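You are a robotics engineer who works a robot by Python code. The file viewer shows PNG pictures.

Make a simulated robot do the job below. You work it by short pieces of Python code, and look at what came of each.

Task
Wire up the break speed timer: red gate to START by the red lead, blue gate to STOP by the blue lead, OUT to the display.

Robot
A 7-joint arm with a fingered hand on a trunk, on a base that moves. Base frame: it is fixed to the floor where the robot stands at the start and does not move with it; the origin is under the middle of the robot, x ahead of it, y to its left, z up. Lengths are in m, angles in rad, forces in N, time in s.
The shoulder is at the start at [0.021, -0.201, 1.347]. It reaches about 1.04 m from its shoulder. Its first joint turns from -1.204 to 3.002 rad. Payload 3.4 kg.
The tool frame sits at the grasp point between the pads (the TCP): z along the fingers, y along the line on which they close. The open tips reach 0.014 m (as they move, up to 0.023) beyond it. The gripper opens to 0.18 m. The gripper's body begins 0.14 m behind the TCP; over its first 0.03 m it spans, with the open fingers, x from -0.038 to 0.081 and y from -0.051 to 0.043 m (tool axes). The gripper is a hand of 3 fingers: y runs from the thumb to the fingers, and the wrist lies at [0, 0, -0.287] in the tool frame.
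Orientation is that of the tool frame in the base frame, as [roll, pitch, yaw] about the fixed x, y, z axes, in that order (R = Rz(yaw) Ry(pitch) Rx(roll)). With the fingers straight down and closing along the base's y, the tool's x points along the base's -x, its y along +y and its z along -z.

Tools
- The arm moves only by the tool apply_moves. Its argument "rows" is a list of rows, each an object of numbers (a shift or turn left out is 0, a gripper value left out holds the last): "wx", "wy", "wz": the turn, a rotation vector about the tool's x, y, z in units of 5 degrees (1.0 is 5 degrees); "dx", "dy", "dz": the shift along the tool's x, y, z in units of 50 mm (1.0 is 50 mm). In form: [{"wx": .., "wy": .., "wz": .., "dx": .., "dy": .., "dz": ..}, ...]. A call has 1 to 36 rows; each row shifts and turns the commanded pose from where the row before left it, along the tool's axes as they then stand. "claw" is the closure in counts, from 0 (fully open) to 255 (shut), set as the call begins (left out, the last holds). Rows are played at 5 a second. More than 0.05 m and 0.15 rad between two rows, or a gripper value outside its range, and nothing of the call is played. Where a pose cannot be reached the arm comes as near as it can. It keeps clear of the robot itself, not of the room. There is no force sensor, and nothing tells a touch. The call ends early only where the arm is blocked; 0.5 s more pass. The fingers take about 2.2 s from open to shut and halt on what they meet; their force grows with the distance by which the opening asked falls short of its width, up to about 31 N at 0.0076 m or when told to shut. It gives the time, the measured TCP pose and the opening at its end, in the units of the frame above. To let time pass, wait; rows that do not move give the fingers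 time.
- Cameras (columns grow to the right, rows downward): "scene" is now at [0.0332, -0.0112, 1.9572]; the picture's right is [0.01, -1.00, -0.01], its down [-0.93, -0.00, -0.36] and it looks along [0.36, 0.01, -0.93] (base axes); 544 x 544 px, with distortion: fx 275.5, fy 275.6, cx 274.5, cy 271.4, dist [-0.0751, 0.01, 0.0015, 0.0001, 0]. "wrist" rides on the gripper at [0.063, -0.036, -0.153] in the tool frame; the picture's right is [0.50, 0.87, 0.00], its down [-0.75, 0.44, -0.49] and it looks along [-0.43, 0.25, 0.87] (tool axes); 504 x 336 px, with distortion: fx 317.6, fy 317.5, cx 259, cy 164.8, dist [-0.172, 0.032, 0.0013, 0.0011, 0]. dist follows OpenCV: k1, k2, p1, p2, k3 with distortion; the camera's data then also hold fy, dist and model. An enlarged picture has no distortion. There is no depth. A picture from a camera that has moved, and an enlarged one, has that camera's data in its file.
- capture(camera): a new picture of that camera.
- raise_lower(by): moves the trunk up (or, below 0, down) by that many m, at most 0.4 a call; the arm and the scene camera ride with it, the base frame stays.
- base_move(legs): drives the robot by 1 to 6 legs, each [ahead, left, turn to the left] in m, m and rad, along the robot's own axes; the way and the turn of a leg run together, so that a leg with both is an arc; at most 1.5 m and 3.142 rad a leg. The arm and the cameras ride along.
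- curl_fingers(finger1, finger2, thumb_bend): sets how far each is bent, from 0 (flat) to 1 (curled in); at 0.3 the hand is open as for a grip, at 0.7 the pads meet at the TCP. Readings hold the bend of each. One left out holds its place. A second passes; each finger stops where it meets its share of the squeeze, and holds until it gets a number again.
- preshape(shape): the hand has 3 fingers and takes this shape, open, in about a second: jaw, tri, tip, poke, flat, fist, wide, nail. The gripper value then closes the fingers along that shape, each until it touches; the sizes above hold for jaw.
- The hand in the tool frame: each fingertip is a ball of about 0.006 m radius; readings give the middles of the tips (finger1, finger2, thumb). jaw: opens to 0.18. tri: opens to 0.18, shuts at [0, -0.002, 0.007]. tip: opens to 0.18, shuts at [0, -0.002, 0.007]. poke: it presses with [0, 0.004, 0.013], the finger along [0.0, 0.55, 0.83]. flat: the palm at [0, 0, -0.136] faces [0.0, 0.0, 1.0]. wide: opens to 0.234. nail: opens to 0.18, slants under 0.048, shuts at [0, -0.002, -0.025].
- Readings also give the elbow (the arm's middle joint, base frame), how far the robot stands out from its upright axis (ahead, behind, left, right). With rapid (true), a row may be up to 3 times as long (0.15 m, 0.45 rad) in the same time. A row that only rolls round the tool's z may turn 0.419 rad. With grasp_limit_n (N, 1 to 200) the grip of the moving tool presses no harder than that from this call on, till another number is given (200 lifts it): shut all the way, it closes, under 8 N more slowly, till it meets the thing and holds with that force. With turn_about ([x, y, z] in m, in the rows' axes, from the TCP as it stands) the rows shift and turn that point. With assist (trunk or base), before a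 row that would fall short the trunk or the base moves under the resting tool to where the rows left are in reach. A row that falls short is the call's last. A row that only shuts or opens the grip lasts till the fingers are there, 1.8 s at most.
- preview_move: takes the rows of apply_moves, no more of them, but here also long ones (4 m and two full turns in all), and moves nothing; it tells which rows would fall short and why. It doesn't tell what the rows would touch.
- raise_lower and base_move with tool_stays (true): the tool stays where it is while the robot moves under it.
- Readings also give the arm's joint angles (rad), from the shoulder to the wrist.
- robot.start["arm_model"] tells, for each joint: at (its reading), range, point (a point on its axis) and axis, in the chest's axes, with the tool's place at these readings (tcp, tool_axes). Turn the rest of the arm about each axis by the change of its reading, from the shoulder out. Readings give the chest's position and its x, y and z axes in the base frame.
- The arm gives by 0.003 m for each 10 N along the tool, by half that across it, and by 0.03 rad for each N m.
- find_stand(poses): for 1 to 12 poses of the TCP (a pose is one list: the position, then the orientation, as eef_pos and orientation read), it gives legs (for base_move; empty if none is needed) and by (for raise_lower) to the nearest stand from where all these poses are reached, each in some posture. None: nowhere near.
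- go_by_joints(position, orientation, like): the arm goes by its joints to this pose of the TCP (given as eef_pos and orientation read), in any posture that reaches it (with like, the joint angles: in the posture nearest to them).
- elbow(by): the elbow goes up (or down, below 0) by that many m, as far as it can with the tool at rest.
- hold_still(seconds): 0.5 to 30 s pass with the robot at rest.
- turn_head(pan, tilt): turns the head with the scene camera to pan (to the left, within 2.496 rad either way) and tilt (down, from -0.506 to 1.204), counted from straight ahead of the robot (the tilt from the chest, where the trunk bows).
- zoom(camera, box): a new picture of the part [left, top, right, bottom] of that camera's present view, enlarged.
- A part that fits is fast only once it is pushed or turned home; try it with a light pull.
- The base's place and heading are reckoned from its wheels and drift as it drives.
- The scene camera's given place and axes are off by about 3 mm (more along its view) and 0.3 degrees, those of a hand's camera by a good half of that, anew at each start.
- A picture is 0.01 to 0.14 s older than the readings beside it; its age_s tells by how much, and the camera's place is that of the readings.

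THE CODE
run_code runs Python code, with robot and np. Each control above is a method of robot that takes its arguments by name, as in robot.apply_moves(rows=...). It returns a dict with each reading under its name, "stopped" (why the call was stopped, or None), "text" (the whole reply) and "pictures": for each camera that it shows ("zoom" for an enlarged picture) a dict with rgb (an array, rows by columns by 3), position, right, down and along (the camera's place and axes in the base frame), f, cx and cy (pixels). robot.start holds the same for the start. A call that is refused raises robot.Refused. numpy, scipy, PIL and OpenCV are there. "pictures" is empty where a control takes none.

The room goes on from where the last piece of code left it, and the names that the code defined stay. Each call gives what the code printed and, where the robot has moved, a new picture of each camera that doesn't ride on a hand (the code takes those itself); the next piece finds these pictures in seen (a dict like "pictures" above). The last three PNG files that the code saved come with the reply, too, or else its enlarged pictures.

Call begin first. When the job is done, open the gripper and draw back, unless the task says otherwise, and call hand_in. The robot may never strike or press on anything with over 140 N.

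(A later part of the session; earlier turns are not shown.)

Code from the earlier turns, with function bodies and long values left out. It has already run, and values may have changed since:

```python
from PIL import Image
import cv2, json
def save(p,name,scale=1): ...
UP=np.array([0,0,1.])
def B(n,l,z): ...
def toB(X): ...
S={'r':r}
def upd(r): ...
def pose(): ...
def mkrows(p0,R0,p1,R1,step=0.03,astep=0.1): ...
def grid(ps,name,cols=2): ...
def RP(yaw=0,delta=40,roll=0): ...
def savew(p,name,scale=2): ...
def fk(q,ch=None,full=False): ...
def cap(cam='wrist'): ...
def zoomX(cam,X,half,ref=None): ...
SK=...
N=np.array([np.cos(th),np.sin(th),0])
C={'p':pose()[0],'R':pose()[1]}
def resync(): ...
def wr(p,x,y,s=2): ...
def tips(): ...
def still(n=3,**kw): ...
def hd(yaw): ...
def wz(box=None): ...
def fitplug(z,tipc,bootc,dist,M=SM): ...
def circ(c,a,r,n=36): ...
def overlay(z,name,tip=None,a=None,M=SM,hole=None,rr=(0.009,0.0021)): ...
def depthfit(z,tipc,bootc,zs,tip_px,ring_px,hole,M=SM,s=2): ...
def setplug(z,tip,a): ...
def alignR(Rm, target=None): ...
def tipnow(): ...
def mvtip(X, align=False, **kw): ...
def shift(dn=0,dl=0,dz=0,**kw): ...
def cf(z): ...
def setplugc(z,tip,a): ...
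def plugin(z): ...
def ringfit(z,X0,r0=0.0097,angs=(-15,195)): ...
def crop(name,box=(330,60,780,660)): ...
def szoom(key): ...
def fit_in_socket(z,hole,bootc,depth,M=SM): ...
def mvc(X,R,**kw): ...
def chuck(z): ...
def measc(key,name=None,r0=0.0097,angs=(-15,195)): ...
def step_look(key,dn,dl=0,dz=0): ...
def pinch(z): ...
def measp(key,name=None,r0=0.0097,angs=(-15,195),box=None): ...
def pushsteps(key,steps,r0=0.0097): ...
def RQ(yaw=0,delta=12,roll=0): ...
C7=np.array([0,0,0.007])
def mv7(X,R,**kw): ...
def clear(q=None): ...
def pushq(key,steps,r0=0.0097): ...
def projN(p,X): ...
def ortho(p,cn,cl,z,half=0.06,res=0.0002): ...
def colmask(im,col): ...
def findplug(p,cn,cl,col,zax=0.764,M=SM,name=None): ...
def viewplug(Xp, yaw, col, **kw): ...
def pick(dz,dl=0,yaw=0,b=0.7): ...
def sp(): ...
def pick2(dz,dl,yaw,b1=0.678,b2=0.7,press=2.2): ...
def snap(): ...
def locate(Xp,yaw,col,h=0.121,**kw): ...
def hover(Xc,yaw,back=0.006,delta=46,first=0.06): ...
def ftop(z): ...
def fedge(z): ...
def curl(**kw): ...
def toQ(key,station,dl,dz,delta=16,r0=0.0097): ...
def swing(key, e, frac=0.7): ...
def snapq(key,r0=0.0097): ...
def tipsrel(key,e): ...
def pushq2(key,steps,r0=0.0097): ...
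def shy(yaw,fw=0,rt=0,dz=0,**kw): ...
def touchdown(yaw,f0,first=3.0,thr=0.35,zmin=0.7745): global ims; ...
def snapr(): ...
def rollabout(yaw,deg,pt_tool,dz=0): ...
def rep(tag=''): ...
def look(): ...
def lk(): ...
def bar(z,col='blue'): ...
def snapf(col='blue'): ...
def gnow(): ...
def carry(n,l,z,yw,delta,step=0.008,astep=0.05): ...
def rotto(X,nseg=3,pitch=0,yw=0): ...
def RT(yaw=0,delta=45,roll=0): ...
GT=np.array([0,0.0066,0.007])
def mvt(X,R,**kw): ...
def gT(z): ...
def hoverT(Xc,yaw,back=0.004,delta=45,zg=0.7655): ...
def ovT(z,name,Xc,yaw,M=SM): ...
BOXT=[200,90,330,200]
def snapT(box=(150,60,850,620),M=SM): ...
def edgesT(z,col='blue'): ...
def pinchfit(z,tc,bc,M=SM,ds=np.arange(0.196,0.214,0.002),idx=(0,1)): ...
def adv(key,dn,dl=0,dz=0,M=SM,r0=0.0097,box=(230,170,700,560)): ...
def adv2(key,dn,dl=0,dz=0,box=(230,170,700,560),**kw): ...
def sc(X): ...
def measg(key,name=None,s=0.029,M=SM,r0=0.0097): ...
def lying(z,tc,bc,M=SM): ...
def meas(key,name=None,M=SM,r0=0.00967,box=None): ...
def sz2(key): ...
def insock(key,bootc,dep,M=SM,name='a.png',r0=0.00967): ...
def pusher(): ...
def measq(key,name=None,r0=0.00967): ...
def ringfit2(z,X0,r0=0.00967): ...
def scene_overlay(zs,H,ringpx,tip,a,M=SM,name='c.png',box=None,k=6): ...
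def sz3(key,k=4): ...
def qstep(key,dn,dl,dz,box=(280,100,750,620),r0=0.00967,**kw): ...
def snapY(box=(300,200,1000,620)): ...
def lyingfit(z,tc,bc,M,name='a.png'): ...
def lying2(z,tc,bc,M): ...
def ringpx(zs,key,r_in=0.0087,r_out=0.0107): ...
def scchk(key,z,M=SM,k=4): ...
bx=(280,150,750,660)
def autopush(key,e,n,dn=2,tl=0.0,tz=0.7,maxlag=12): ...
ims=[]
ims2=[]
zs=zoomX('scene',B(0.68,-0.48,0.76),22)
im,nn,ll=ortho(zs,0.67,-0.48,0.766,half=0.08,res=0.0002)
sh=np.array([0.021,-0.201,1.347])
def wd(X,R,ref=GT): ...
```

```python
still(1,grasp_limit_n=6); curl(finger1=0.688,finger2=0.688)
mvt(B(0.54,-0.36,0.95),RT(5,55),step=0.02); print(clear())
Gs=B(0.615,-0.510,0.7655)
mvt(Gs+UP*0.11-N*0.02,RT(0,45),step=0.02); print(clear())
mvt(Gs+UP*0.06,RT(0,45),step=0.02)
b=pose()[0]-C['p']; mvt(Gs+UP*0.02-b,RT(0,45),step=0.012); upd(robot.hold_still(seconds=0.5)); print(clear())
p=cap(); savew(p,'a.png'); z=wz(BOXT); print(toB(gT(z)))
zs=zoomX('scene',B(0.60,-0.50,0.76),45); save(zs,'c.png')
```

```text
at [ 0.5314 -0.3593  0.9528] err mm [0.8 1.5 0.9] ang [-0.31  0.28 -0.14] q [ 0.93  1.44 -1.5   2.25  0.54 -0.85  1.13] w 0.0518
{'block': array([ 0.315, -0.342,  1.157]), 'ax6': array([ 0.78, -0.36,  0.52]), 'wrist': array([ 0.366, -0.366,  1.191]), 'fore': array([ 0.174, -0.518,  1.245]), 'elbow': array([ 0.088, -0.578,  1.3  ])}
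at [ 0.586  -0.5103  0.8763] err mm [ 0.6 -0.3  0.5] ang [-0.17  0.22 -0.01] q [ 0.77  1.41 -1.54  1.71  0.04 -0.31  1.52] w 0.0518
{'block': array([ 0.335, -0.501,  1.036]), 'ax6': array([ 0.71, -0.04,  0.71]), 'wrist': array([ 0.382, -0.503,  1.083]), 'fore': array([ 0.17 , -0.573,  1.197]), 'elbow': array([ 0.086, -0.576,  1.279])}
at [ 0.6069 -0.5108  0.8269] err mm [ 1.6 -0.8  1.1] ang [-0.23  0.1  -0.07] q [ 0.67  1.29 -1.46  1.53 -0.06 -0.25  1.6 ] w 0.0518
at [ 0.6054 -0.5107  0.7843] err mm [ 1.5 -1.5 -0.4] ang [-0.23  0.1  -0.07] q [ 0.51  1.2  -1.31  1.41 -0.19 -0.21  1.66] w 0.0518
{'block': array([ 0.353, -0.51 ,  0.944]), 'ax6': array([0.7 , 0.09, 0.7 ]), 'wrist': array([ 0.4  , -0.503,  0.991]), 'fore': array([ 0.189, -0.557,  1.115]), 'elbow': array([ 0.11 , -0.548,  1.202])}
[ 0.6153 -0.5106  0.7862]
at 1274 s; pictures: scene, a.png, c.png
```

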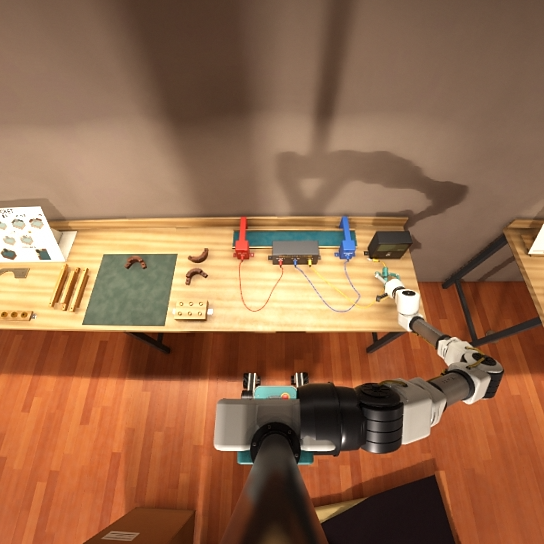

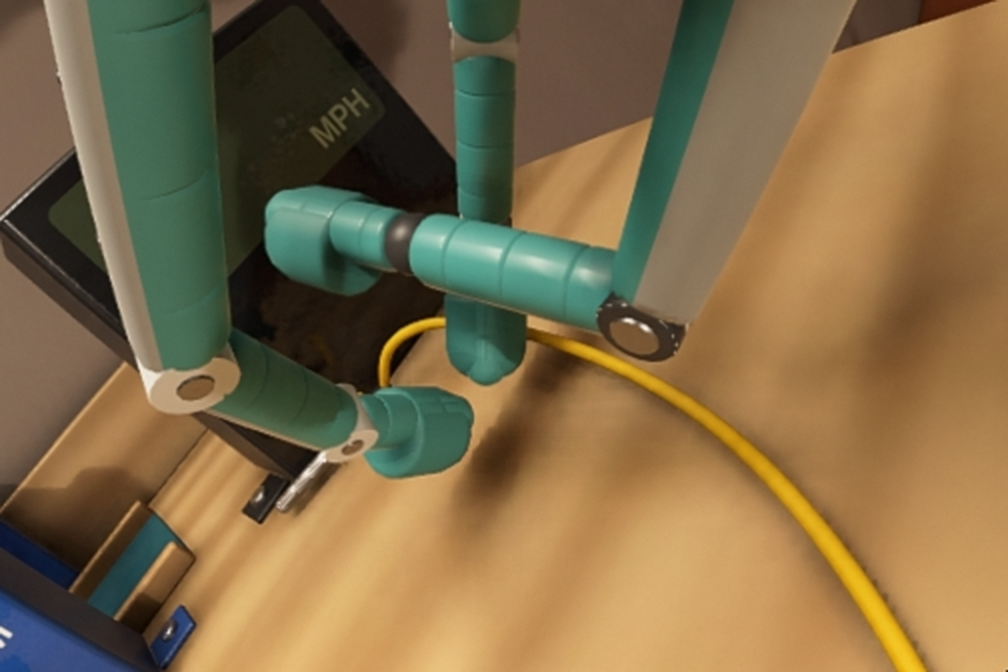

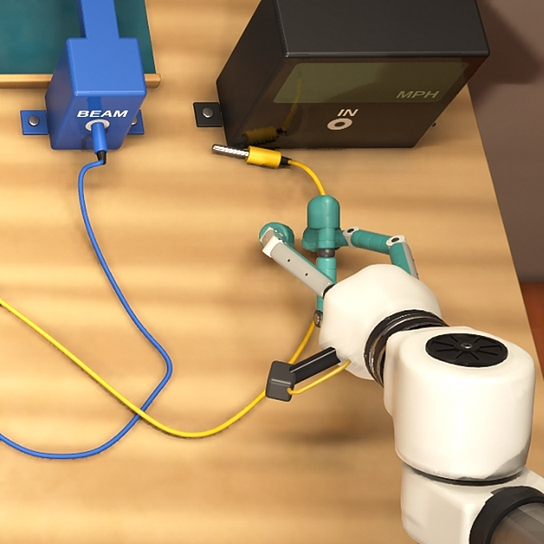

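```python
upd(robot.elbow(by=-0.08)); print(S['r']['joint angles']); resync()
z=wz(BOXT); shift(0,3,(0.776-gT(z)[2])*1000); z=wz(BOXT); shift(0,0,(0.7703-gT(z)[2])*1000,step=0.002); z=wz(BOXT); print(toB(gT(z)))
o=[]
for d in ((-20,-35),(-35,-25),(-35,-15)):
    shift(d[0],d[1],0,step=0.005); z=wz(BOXT); print(toB(gT(z)))
    o.append(zoomX('scene',B(0.57,-0.50,0.76),50)['rgb'])
grid(o,'a.png',3); savew(cap(),'b.png')
```

```text
[0.054, 0.988, -0.536, 1.538, 0.457, -0.44, 0.644]
at [ 0.6043 -0.5066  0.7733] err mm [-1.3  0.7 -0.3] ang [ 0.11 -0.11 -0.11] q [ 0.06  0.96 -0.54  1.51  0.44 -0.43  0.64] w 0.0518
at [ 0.605  -0.5068  0.7702] err mm [-0.6  0.5  1.8] ang [-0.   -0.11 -0.11] q [ 0.06  0.95 -0.54  1.5   0.44 -0.42  0.63] w 0.0517
[ 0.6154 -0.5086  0.7709]
at [ 0.5849 -0.5396  0.7683] err mm [-0.8  2.7 -0.1] ang [-0.   -0.11 -0.11] q [ 0.01  1.02 -0.54  1.48  0.5  -0.34  0.62] w 0.0511
[ 0.5951 -0.5423  0.7691]
at [ 0.5492 -0.5655  0.7701] err mm [-1.4  1.7  1.7] ang [-0.   -0.11 -0.11] q [-0.12  1.08 -0.46  1.51  0.49 -0.27  0.65] w 0.0513
[ 0.5609 -0.568   0.7696]
at [ 0.5139 -0.5813  0.77  ] err mm [-1.7  1.   1.6] ang [-0.   -0.11 -0.11] q [-0.28  1.11 -0.35  1.54  0.46 -0.22  0.68] w 0.0516
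[ 0.5246 -0.5827  0.7696]
at 1285 s; pictures: scene, a.png, b.png
```

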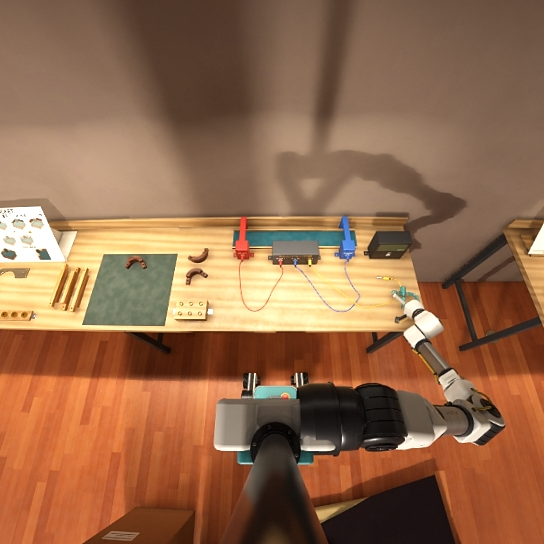

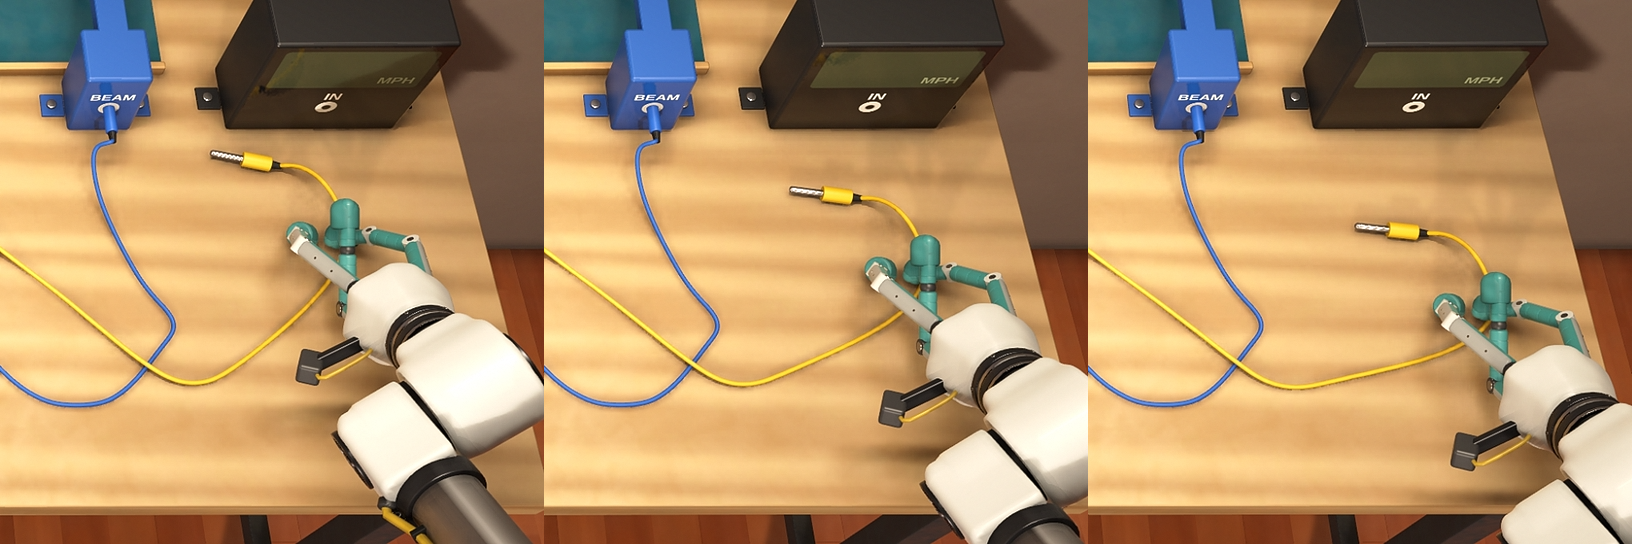

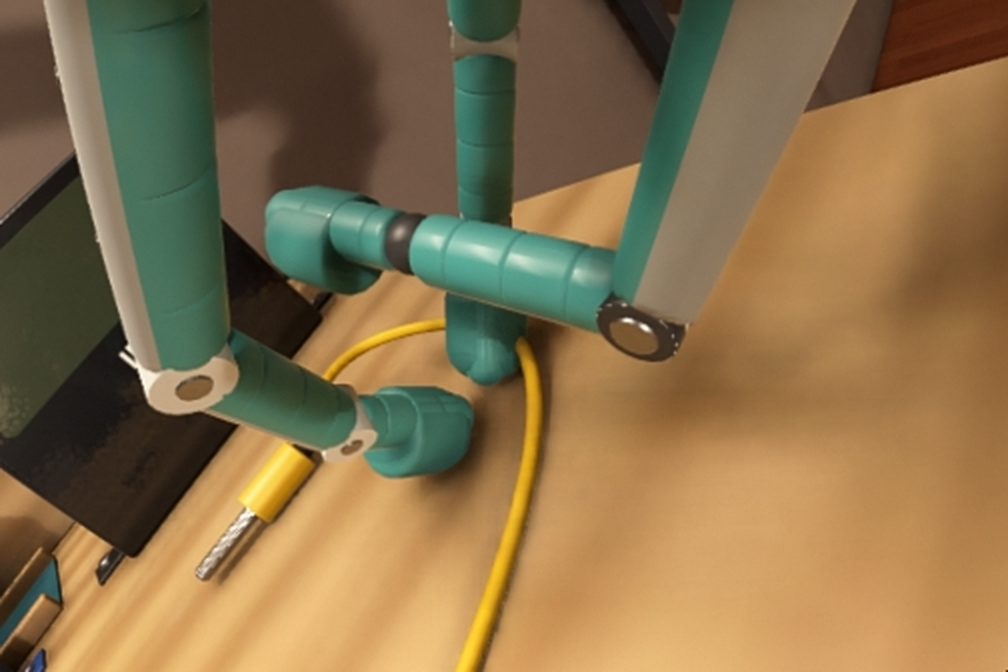

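```python
shift(8,14,2,step=0.004); shift(0,0,30,step=0.008); shift(10,30,20,step=0.012); upd(robot.hold_still(seconds=1.0))
p=cap(); savew(p,'b.png')
zs=zoomX('scene',B(0.60,-0.53,0.76),28); save(zs,'c.png')
im,nn,ll=ortho(p,0.60,-0.54,0.7675,half=0.08,res=0.0002); Image.fromarray(im).save('a.png'); print(clear())
```

```text
at [ 0.522  -0.5661  0.7712] err mm [-1.6  2.2  0.8] ang [ 0.06 -0.   -0.06] q [-0.26  1.08 -0.35  1.56  0.44 -0.26  0.68] w 0.0516
at [ 0.5225 -0.5677  0.7998] err mm [-1.1  0.6 -0.6] ang [ 0.06 -0.   -0.11] q [-0.32  1.14 -0.3   1.64  0.44 -0.29  0.73] w 0.0516
at [ 0.5324 -0.5376  0.8219] err mm [-1.3  0.7  1.5] ang [-0.   -0.06 -0.06] q [-0.32  1.13 -0.26  1.74  0.4  -0.39  0.76] w 0.0516
{'block': array([ 0.297, -0.484,  0.996]), 'ax6': array([ 0.49, -0.72,  0.49]), 'wrist': array([ 0.329, -0.531,  1.029]), 'fore': array([ 0.092, -0.546,  1.107]), 'elbow': array([-0.005, -0.547,  1.175])}
at 1290 s; pictures: scene, b.png, c.png, a.png
```

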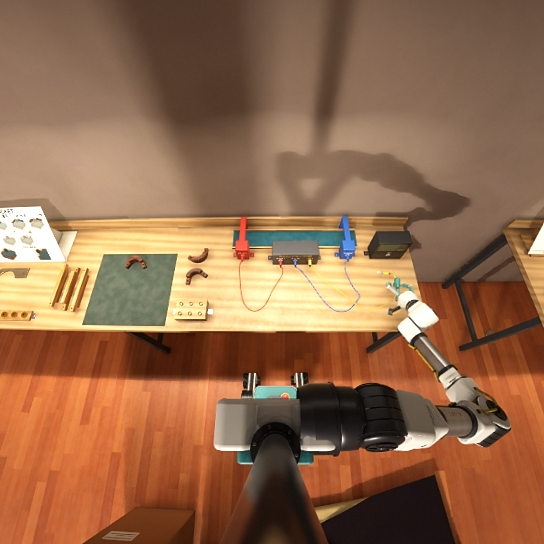

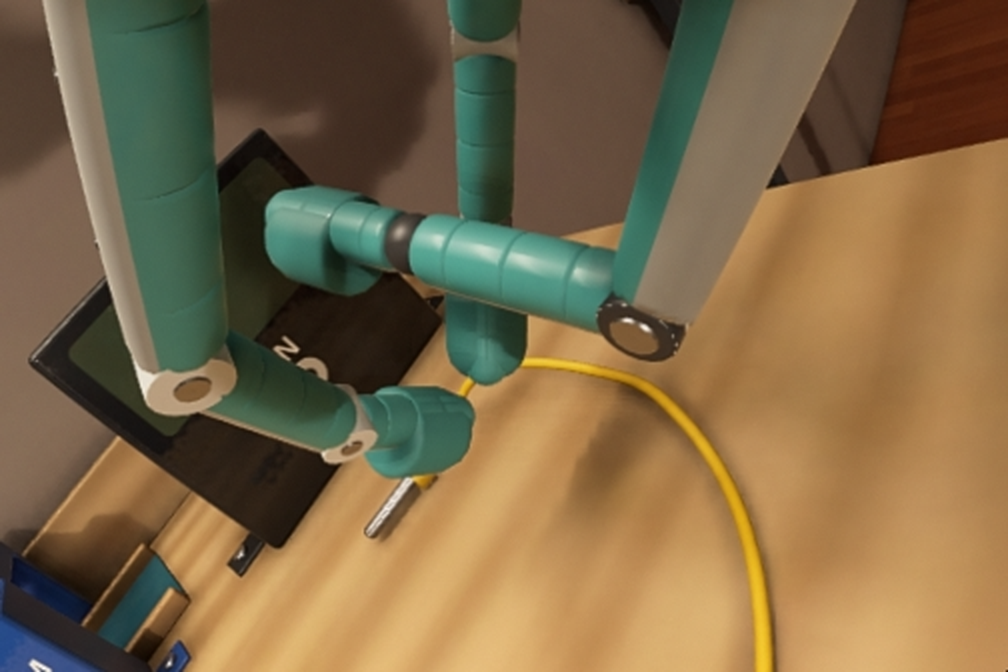

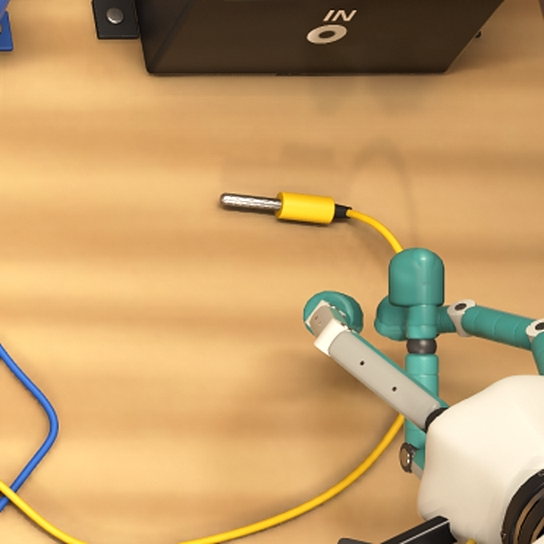

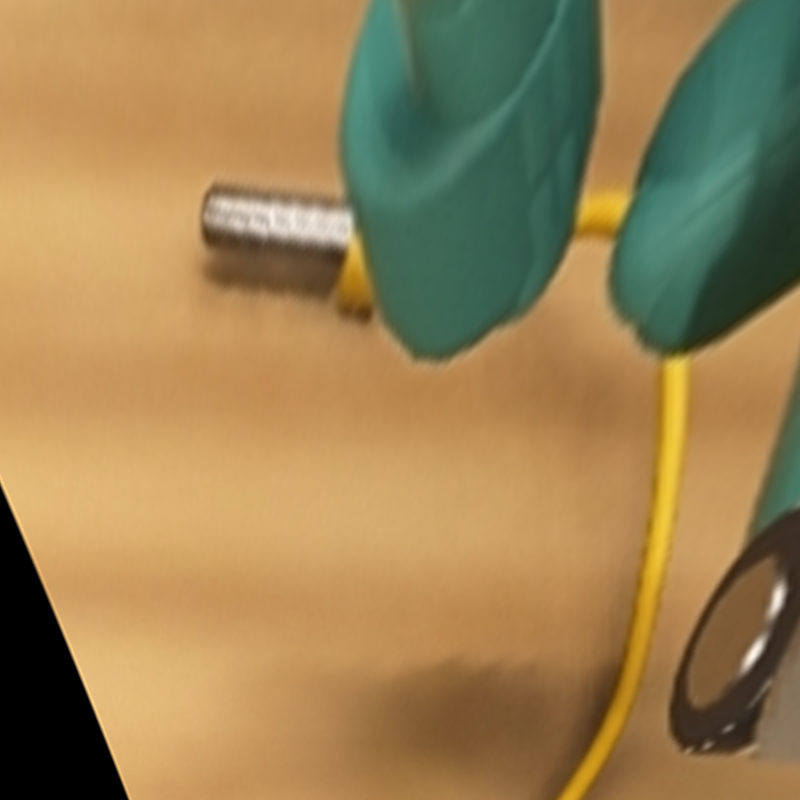

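```python
mvt(B(0.52,-0.33,0.95),RT(10,55),step=0.02); print(clear())
r=robot.turn_head(pan=-1.2,tilt=1.15); upd(r); p=cap('scene'); save(p,'a.png')
r=robot.turn_head(pan=0,tilt=1.1); upd(r); print(S['r']['stands out'])
```

```text
at [ 0.5097 -0.3301  0.9525] err mm [-1.   1.5  0.6] ang [ 0.22  0.06 -0.04] q [-0.04  1.24 -0.42  2.33  0.58 -1.03  0.81] w 0.0516
{'block': array([ 0.299, -0.316,  1.162]), 'ax6': array([ 0.7 , -0.57,  0.42]), 'wrist': array([ 0.345, -0.353,  1.19 ]), 'fore': array([ 0.139, -0.496,  1.183]), 'elbow': array([ 0.045, -0.561,  1.21 ])}
[0.54, 0.271, 0.255, 0.651]
at 1297 s; pictures: scene, a.png
```

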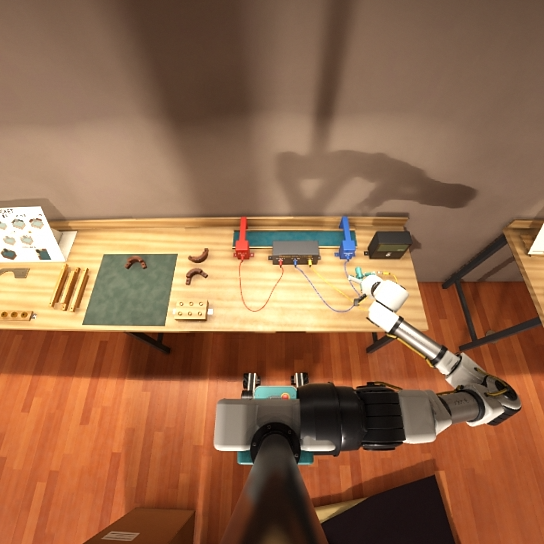

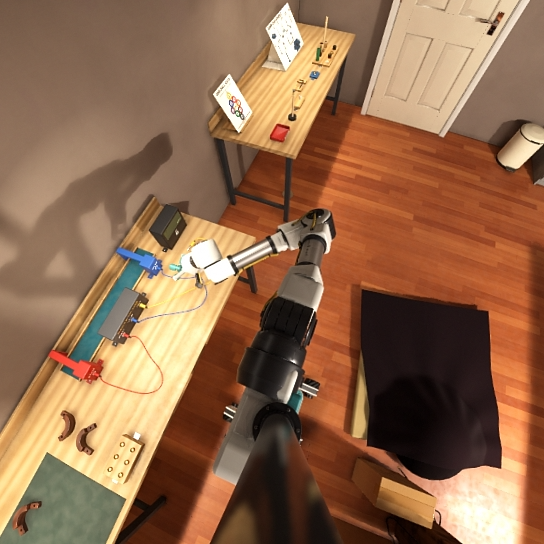

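```python
def rayp(p,u,v):
    K=np.array([[p['f'],0,p['cx']],[0,p.get('fy',p['f']),p['cy']],[0,0,1.]])
    x=cv2.undistortPoints(np.array([[[u,v]]],float),K,np.array(p.get('dist',[0]*5),float))[0,0]
    return np.array(p['position']),np.array(p['right'])*x[0]+np.array(p['down'])*x[1]+np.array(p['along'])
for px in ((360,290),(359,360),(351,435),(358,460),(296,157),(286,220),(305,392),(232,412)):
    o_,d_=rayp(p,*px); print(px,[toB(o_+d_*(zz-o_[2])/d_[2])[:2].round(2).tolist() for zz in (0,0.4,0.76,0.9)])
```

```text
(360, 290) [[-0.35, -0.96], [-0.28, -0.78], [-0.21, -0.62], [-0.19, -0.55]]
(359, 360) [[-0.47, -0.46], [-0.38, -0.38], [-0.29, -0.31], [-0.26, -0.28]]
(351, 435) [[-0.55, 0.0], [-0.44, -0.01], [-0.34, -0.02], [-0.3, -0.03]]
(358, 460) [[-0.63, 0.12], [-0.5, 0.09], [-0.38, 0.05], [-0.34, 0.04]]
(296, 157) [[0.56, -2.08], [0.44, -1.67], [0.34, -1.3], [0.3, -1.15]]
(286, 220) [[0.39, -1.35], [0.31, -1.09], [0.24, -0.85], [0.21, -0.76]]
(305, 392) [[-0.19, -0.13], [-0.15, -0.12], [-0.12, -0.11], [-0.1, -0.1]]
(232, 412) [[0.21, 0.15], [0.17, 0.11], [0.13, 0.07], [0.11, 0.05]]
at 1297 s; pictures: none, as the robot has not moved
```

```python
upd(robot.raise_lower(by=-0.12,tool_stays=True)); resync(); print(toB(pose()[0]),S['r']['chest position'],S['r']['joint angles'],clear())
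print(toB(fk(np.array(S['r']['joint angles']),None,True)[0]))
mv7(B(0.60,-0.47,0.93),RP(45,75),step=0.02); curl(finger1=0.5,finger2=0.5); print(clear()); upd(robot.hold_still(seconds=0.5))
savew(cap(),'b.png')
z=zoomX('wrist',B(0.63,-0.53,0.766),110); im,nn,ll=ortho(z,0.62,-0.53,0.7675,half=0.08,res=0.0002); Image.fromarray(im).save('a.png')
```

```text
[ 0.507  -0.3316  0.9535] [0.0163, 0.0018, 1.2268] [-0.019, 1.695, -0.248, 2.498, 0.855, -0.894, 1.025] {'block': array([ 0.292, -0.327,  1.159]), 'ax6': array([ 0.78, -0.39,  0.49]), 'wrist': array([ 0.343, -0.353,  1.191]), 'fore': array([ 0.155, -0.514,  1.227]), 'elbow': array([ 0.066, -0.583,  1.264])}
[ 0.5054 -0.3246  0.9558]
at [ 0.6008 -0.4714  0.9361] err mm [ 2.1 -0.1 -0.7] ang [-0.14 -0.03 -0.18] q [-0.76  2.09  0.5   1.63  2.06 -0.97 -1.58] w 0.0516
{'block': array([ 0.53 , -0.452,  1.226]), 'ax6': array([ 0.26, -0.96, -0.12]), 'wrist': array([ 0.547, -0.515,  1.218]), 'fore': array([ 0.316, -0.522,  1.315]), 'elbow': array([ 0.202, -0.527,  1.346])}
at 1306 s; pictures: scene, b.png, a.png
```

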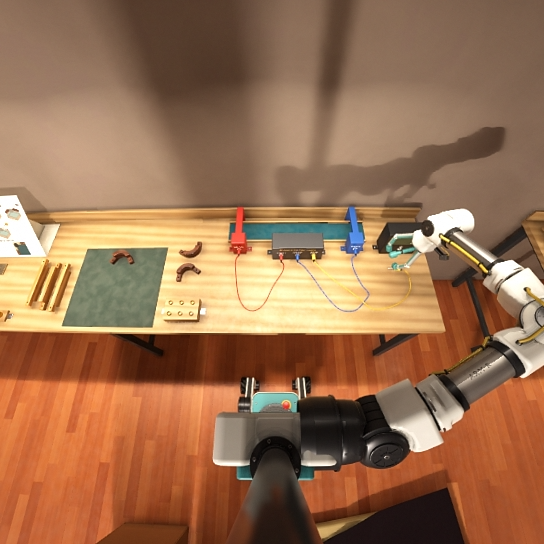

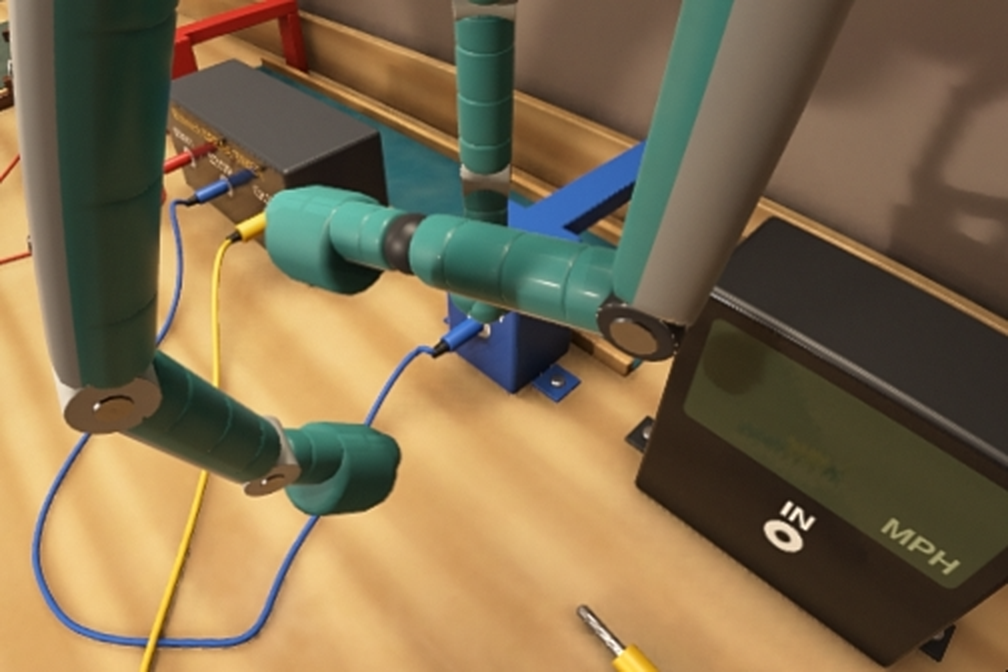

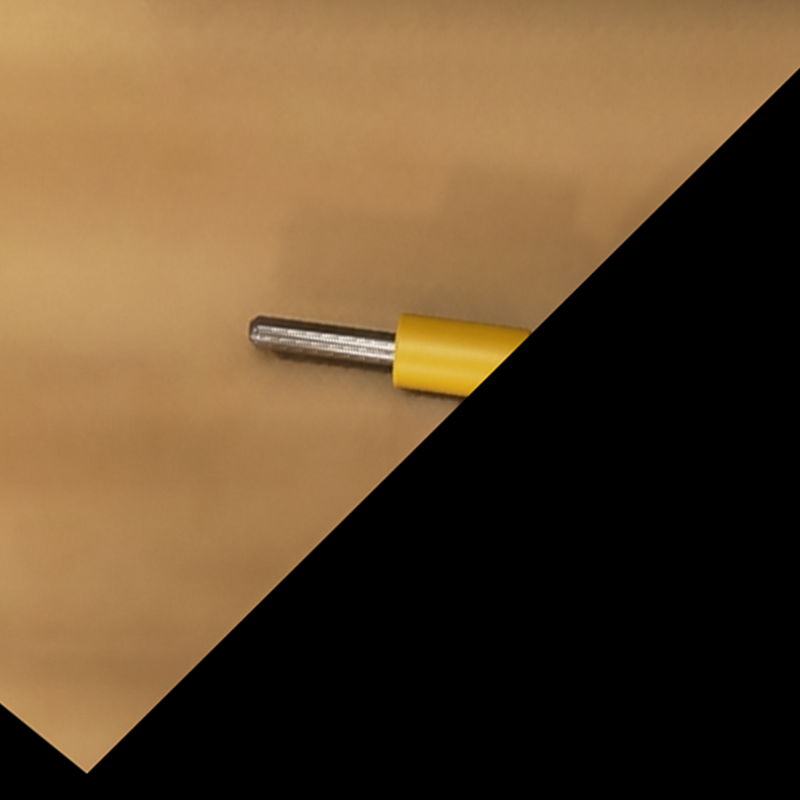

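```python
curl(finger1=0.648,finger2=0.648)
Xp=B(0.6322,-0.5115,0.766); Rt=RT(54,45)
mvt(Xp+UP*0.12+B(-0.03,0.03,0),RT(45,50),step=0.02); print(clear())
mvt(Xp+UP*0.06,Rt,step=0.02); print(clear())
b=pose()[0]-C['p']; mvt(Xp+UP*0.02-b,Rt,step=0.012); upd(robot.hold_still(seconds=0.5)); print(clear())
ims=[]; z=snapY(); savew(z,'a.png')
```

```text
at [ 0.5982 -0.4872  0.8854] err mm [ 2.8  1.1 -1.7] ang [-0.18 -0.22  0.02] q [-0.84  1.84  0.5   1.57  2.39 -0.69 -1.06] w 0.0498
{'block': array([ 0.474, -0.554,  1.147]), 'ax6': array([-0.12, -0.83, -0.55]), 'wrist': array([ 0.466, -0.609,  1.111]), 'fore': array([ 0.253, -0.585,  1.24 ]), 'elbow': array([ 0.142, -0.568,  1.279])}
Traceback (most recent call last):
  File "code326", line 4, in <module>
    mvt(Xp+UP*0.06,Rt,step=0.02); print(clear())
    ~~~^^^^^^^^^^^^^^^^^^^^^^^^^
  File "code160", line 2, in mvt
    def mvt(X,R,**kw): return mv(np.array(X)-R@GT,R,**kw)
                              ~~^^^^^^^^^^^^^^^^^^^^^^^^^
  File "code16", line 12, in mv
    if not t.startswith('every row is in reach'): raise RuntimeError(t)
                                                  ^^^^^^^^^^^^^^^^^^^^^
RuntimeError: would fall short: row 2 (row 2: joint 1, 5 at its end (1 is at the shoulder); short by 0.03 m and 0.07 rad; another posture of the arm reaches the last pose; with assist the robot looks for a place from which the rows are in reach)
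fingertips at the last pose, as now bent (base frame): [[0.791, -0.109, 0.828], [0.825, -0.111, 0.827], [0.807, -0.112, 0.89]]
at 1311 s; pictures: scene
```

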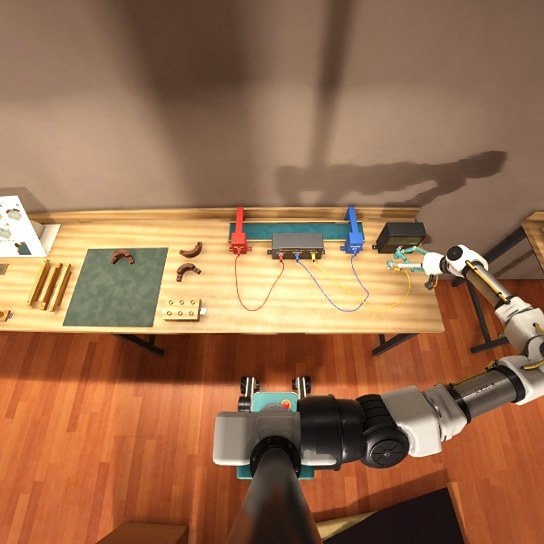

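```python
print([ (j['range']) for j in robot.start['arm_model']['joints']] if 'joints' in robot.start['arm_model'] else robot.start['arm_model'].keys())
upd(robot.elbow(by=-0.16)); print(S['r']['joint angles'],clear(),S['r']['text'][:200]); resync()
```

```text
dict_keys(['at', 'range', 'point', 'axis', 'slides', 'tcp', 'tool_axes'])
[-0.932, 1.754, 0.702, 1.609, 2.224, -0.763, -0.937] {'block': array([ 0.467, -0.553,  1.145]), 'ax6': array([-0.01, -0.86, -0.51]), 'wrist': array([ 0.466, -0.61 ,  1.112]), 'fore': array([ 0.239, -0.591,  1.215]), 'elbow': array([ 0.125, -0.577,  1.245])} time_s: 1312.0
eef_pos: [0.7633, -0.1116, 0.8858]
orientation: [2.443, 0.005, 2.895]
width: 0.0498
shape: fingers
bend: [0.64, 0.64, 1.0]
fingertips: [[0.0166, 0.0101, 0.0067], [-0.018, 0.0095, 0.0075
at 1312 s; pictures: scene
```

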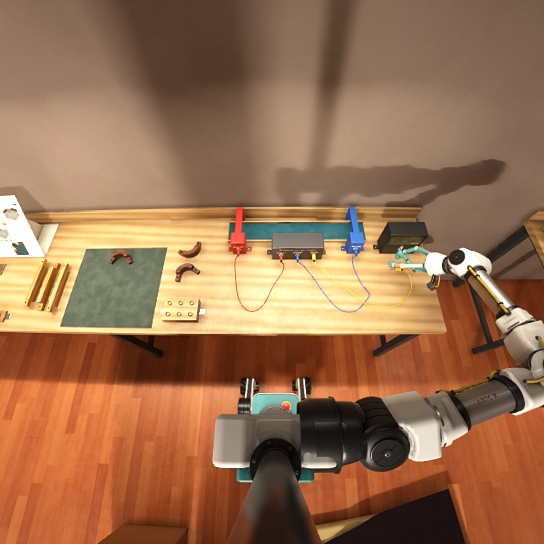

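```python
print(np.round(robot.start['arm_model']['range'],2).tolist())
mv7(B(0.58,-0.45,0.94),RP(40,72),step=0.02)
mvt(B(0.52,-0.33,0.95),RT(10,55),step=0.02); print(clear())
upd(robot.raise_lower(by=0.12,tool_stays=True)); resync(); print(toB(pose()[0]),S['r']['chest position'],S['r']['joint angles'],clear())
```

```text
[[-1.15, 2.97], [-0.4, 2.57], [-2.57, 2.57], [0.03, 2.51], [-2.86, 2.86], [-2.01, 2.01], [-3.0, 3.0]]
at [ 0.5777 -0.4508  0.9479] err mm [-0.7  0.6  1.2] ang [-0.17 -0.15 -0.02] q [-0.72  1.91  0.59  1.82  1.85 -1.02 -1.34] w 0.0498
at [ 0.5107 -0.3328  0.9541] err mm [-0.  -1.1  2.2] ang [ 0.2  -0.12 -0.04] q [-0.56  1.56  0.38  2.49  0.89 -1.02  0.92] w 0.0498
{'block': array([ 0.296, -0.323,  1.16 ]), 'ax6': array([ 0.75, -0.48,  0.46]), 'wrist': array([ 0.346, -0.355,  1.19 ]), 'fore': array([ 0.153, -0.515,  1.192]), 'elbow': array([ 0.061, -0.586,  1.213])}
[ 0.5107 -0.3326  0.9538] [0.0067, -0.004, 1.3448] [-1.016, 1.789, 0.302, 2.292, 0.372, -0.67, 1.367] {'block': array([ 0.293, -0.35 ,  1.154]), 'ax6': array([ 0.82, -0.06,  0.56]), 'wrist': array([ 0.347, -0.353,  1.191]), 'fore': array([ 0.187, -0.517,  1.292]), 'elbow': array([ 0.116, -0.574,  1.368])}
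at 1321 s; pictures: scene
```

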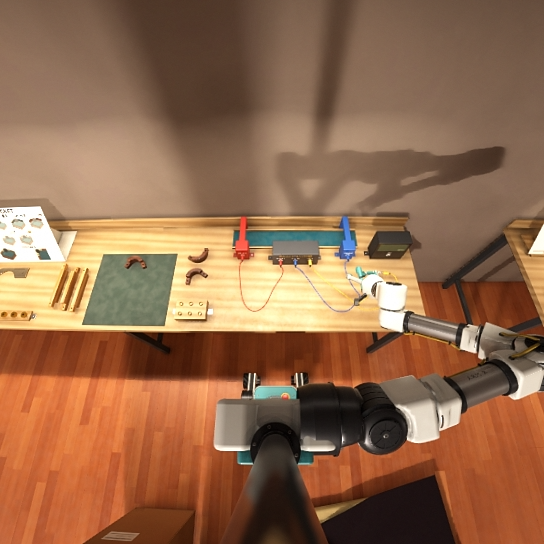

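```python
upd(robot.elbow(by=-0.17)); print(S['r']['joint angles'],clear()); resync()
```

```text
[-1.182, 1.742, 0.499, 2.299, 0.417, -0.71, 1.286] {'block': array([ 0.292, -0.344,  1.156]), 'ax6': array([ 0.82, -0.14,  0.55]), 'wrist': array([ 0.346, -0.353,  1.192]), 'fore': array([ 0.178, -0.517,  1.281]), 'elbow': array([ 0.105, -0.577,  1.352])}
at 1322 s; pictures: scene
```

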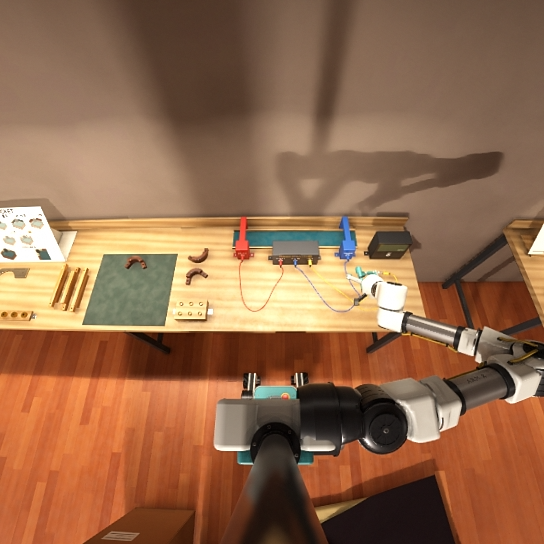

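```python
q0=np.array(S['r']['joint angles']); q1=np.array([-0.04,1.24,-0.42,2.33,0.58,-1.03,0.81])
ok=True
for t in np.linspace(0,1,7):
    pp,RR,pts,axs=fk(q0+(q1-q0)*t,None,True); print(toB(pp).round(3),toB(pts[3]).round(3)); ok&=pp[2]>0.92 and toB(pp)[0]<0.6
if ok:
    r=robot.go_by_joints(position=S['r']['eef_pos'],orientation=S['r']['orientation'],like=q1.tolist()); upd(r); resync(); print(r['stopped'],S['r']['joint angles'],toB(pose()[0]),clear())
```

```text
[ 0.508 -0.325  0.957] [ 0.105 -0.577  1.352]
[ 0.504 -0.37   0.966] [ 0.074 -0.582  1.346]
[ 0.497 -0.397  0.969] [ 0.047 -0.585  1.33 ]
[ 0.491 -0.405  0.966] [ 0.029 -0.584  1.305]
[ 0.49  -0.395  0.96 ] [ 0.022 -0.579  1.274]
[ 0.495 -0.367  0.955] [ 0.026 -0.571  1.241]
[ 0.506 -0.324  0.954] [ 0.043 -0.56   1.209]
None [-0.04, 1.237, -0.396, 2.328, 0.607, -1.04, 0.798] [ 0.5106 -0.3313  0.9549] {'block': array([ 0.301, -0.317,  1.167]), 'ax6': array([ 0.7 , -0.59,  0.41]), 'wrist': array([ 0.347, -0.356,  1.194]), 'fore': array([ 0.139, -0.496,  1.184]), 'elbow': array([ 0.044, -0.561,  1.208])}
at 1326 s; pictures: scene
```

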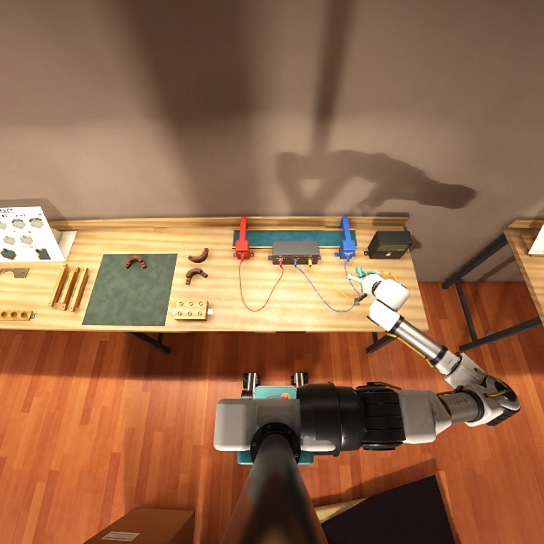

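```python
mvt(B(0.58,-0.45,0.86),RT(25,45),step=0.02); print(clear())
for yw in (40,45,50):
    Rt=RT(yw,45); print(yw,wd(Xp,Rt),robot.preview_move(rows=mkrows(C['p'],C['R'],Xp+UP*0.003-Rt@GT,Rt,0.03,0.1)[:36])['text'].split('\n')[0])
```

```text
at [ 0.5725 -0.455   0.8592] err mm [ 1.2 -1.  -1.1] ang [-0.1  -0.06  0.08] q [ 0.1   1.31 -0.62  1.78  1.24 -0.36 -0.1 ] w 0.0498
{'block': array([ 0.365, -0.475,  1.071]), 'ax6': array([ 0.36, -0.93, -0.07]), 'wrist': array([ 0.388, -0.536,  1.066]), 'fore': array([ 0.161, -0.559,  1.171]), 'elbow': array([ 0.059, -0.569,  1.229])}
40 (array([ 0.469, -0.648,  0.969]), np.float64(0.816), np.float64(0.775)) every row is in reach
45 (array([ 0.482, -0.662,  0.969]), np.float64(0.833), np.float64(0.792)) every row is in reach
50 (array([ 0.496, -0.674,  0.969]), np.float64(0.849), np.float64(0.81)) would fall short: row 5 (row 5: the arm is stretched; short by 0.008 m and 0.017 rad; the last pose is in reach with the trunk moved by -0.15 m; with assist the robot looks for a place from which the rows are in reach)
at 1328 s; pictures: scene
```

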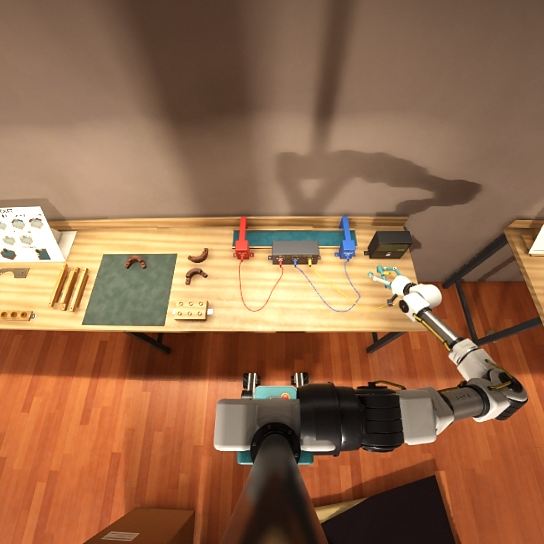

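```python
upd(robot.elbow(by=-0.07)); resync(); print(S['r']['joint angles'])
Rt=RT(43,45)
mvt(Xp+UP*0.055,Rt,step=0.02); print(clear())
b=pose()[0]-C['p']; mvt(Xp+UP*0.02-b,Rt,step=0.012); upd(robot.hold_still(seconds=0.5)); print(clear())
ims=[]; z=snapY(); savew(z,'a.png'); zs=zoomX('scene',B(0.62,-0.52,0.76),24); save(zs,'c.png')
```

```text
[-0.112, 1.089, -0.192, 1.778, 1.213, -0.62, -0.271]
at [ 0.6266 -0.5169  0.8201] err mm [ 1.4  1.1 -1.2] ang [-0.08 -0.25  0.13] q [ 0.46  0.89 -0.31  1.01  1.67 -1.08 -1.24] w 0.0498
{'block': array([ 0.493, -0.605,  1.071]), 'ax6': array([-0.26, -0.7 , -0.67]), 'wrist': array([ 0.476, -0.651,  1.027]), 'fore': array([ 0.261, -0.545,  1.101]), 'elbow': array([ 0.16 , -0.493,  1.134])}
at [ 0.6236 -0.5208  0.7884] err mm [-0.2 -1.6  0.9] ang [ 0.16 -0.18  0.13] q [ 0.5   0.83 -0.31  0.88  1.66 -1.08 -1.34] w 0.0498
{'block': array([ 0.496, -0.61 ,  1.04 ]), 'ax6': array([-0.34, -0.64, -0.69]), 'wrist': array([ 0.473, -0.652,  0.995]), 'fore': array([ 0.27 , -0.536,  1.084]), 'elbow': array([ 0.175, -0.479,  1.125])}
  cmd z 0.7875 g [ 0.6322 -0.514   0.7885] [0.0166, 0.0101, 0.0067] [-0.018, 0.0095, 0.0075] sp 34.6 [0.64, 0.64, 1.0]
at 1334 s; pictures: scene, a.png, c.png
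```

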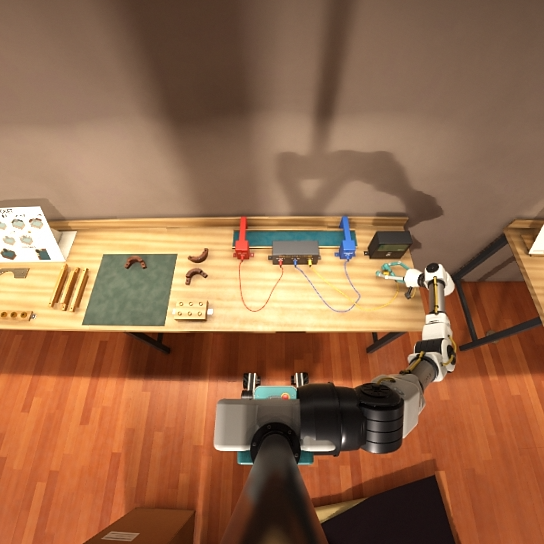

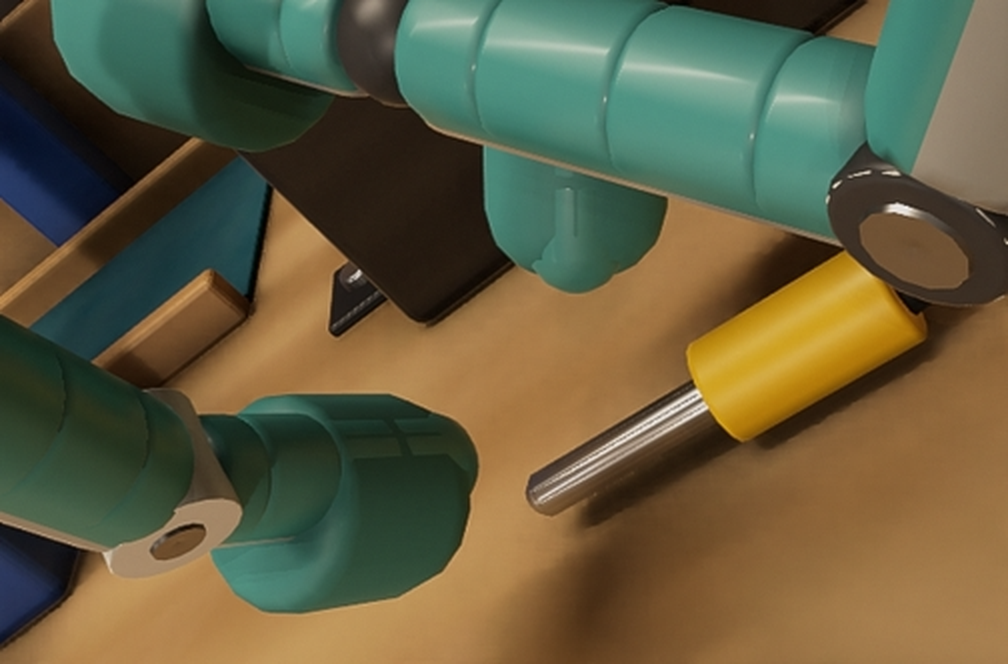

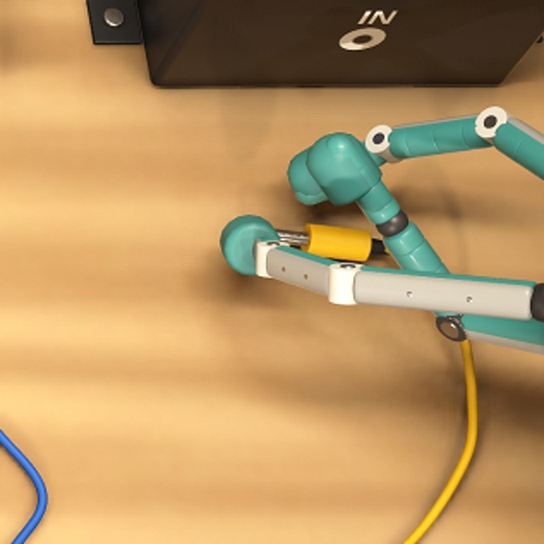

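```python
def onplane(z,px,zz):
    o_,d_=wr(z,*px); return o_+d_*(zz-o_[2])/d_[2]
T=onplane(z,(538,497),0.768); F=onplane(z,(717,394),0.768); print(toB(T),toB(F),np.linalg.norm(T-F))
a=(T-F)/np.linalg.norm(T-F); Gt=T-a*0.011+N*0.0015; d=toB(Gt-gT(z))*1000; print(d)
ims=[]
shift(d[0],d[1],-9); z=snapY()
d=toB(Gt-gT(z))*1000; shift(d[0],d[1],(0.7712-gT(z)[2])*1000,step=0.002); upd(robot.hold_still(seconds=0.5)); z=snapY()
grid(ims,'a.png',2)
```

```text
[ 0.6372 -0.4999  0.768 ] [ 0.6332 -0.5285  0.768 ] 0.028907505334609316
[  4.9847   3.21   -20.5212]
at [ 0.629  -0.5163  0.7788] err mm [ 0.3 -0.4  0.3] ang [ 0.16 -0.18  0.13] q [ 0.53  0.8  -0.32  0.82  1.66 -1.09 -1.38] w 0.0498
  cmd z 0.7785 g [ 0.6365 -0.5113  0.7797] [0.0166, 0.0101, 0.0067] [-0.018, 0.0095, 0.0075] sp 34.6 [0.64, 0.64, 1.0]
at [ 0.6304 -0.5148  0.7704] err mm [1.  0.7 0.5] ang [ 0.16 -0.18  0.13] q [ 0.55  0.78 -0.32  0.78  1.65 -1.09 -1.41] w 0.0498
  cmd z 0.7699 g [ 0.6367 -0.5095  0.7715] [0.0166, 0.0101, 0.0067] [-0.018, 0.0095, 0.0075] sp 34.6 [0.64, 0.64, 1.0]
at 1337 s; pictures: scene, a.png
```

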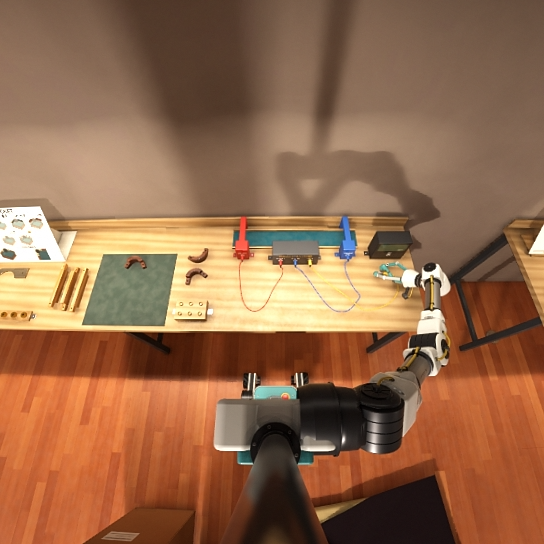

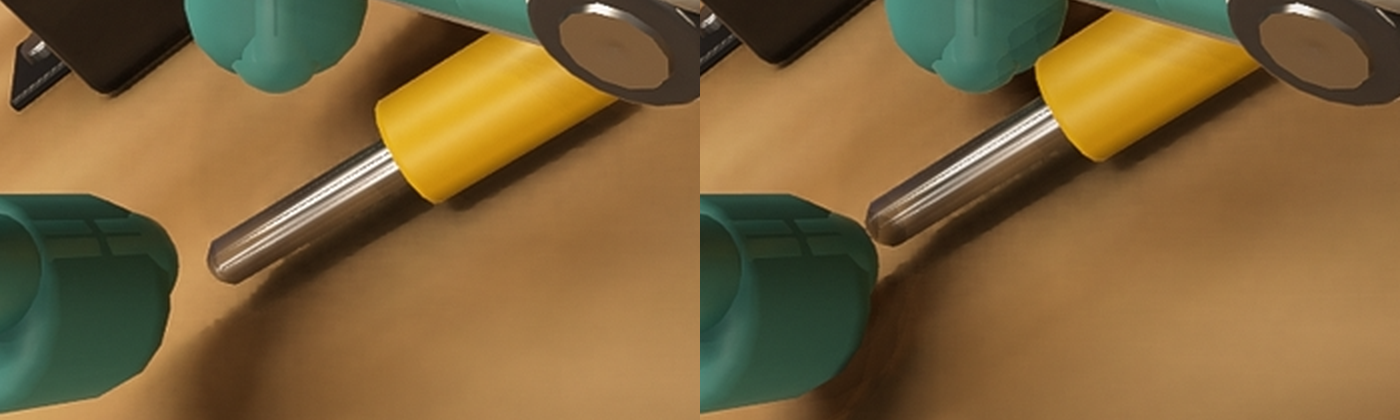

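```python
ims=[]
shift(-0.5,-3,0,step=0.002); z=snapY()
for v in (0.668,0.682,0.692):
    curl(finger1=v,finger2=v); z=snapY()
grid(ims,'a.png',2)
```

```text
at [ 0.6281 -0.5193  0.7703] err mm [-0.8 -0.8  0.4] ang [ 0.12 -0.21  0.13] q [ 0.56  0.78 -0.32  0.76  1.65 -1.1  -1.42] w 0.0498
  cmd z 0.7699 g [ 0.6365 -0.5134  0.7733] [0.0166, 0.0101, 0.0067] [-0.018, 0.0095, 0.0075] sp 34.6 [0.64, 0.64, 1.0]
  cmd z 0.7699 g [ 0.6366 -0.5132  0.7733] [0.0136, 0.0086, 0.0073] [-0.013, 0.0087, 0.0075] sp 26.6 [0.66, 0.66, 1.0]
  cmd z 0.7699 g [ 0.6365 -0.5133  0.7733] [0.0106, 0.0046, 0.0063] [-0.0086, 0.0039, 0.0073] sp 19.2 [0.68, 0.69, 1.0]
  cmd z 0.7699 g [ 0.6364 -0.5133  0.7735] [0.0058, 0.0047, 0.0074] [-0.0079, 0.0042, 0.0072] sp 13.7 [0.69, 0.69, 1.0]
at 1342 s; pictures: scene, a.png
```

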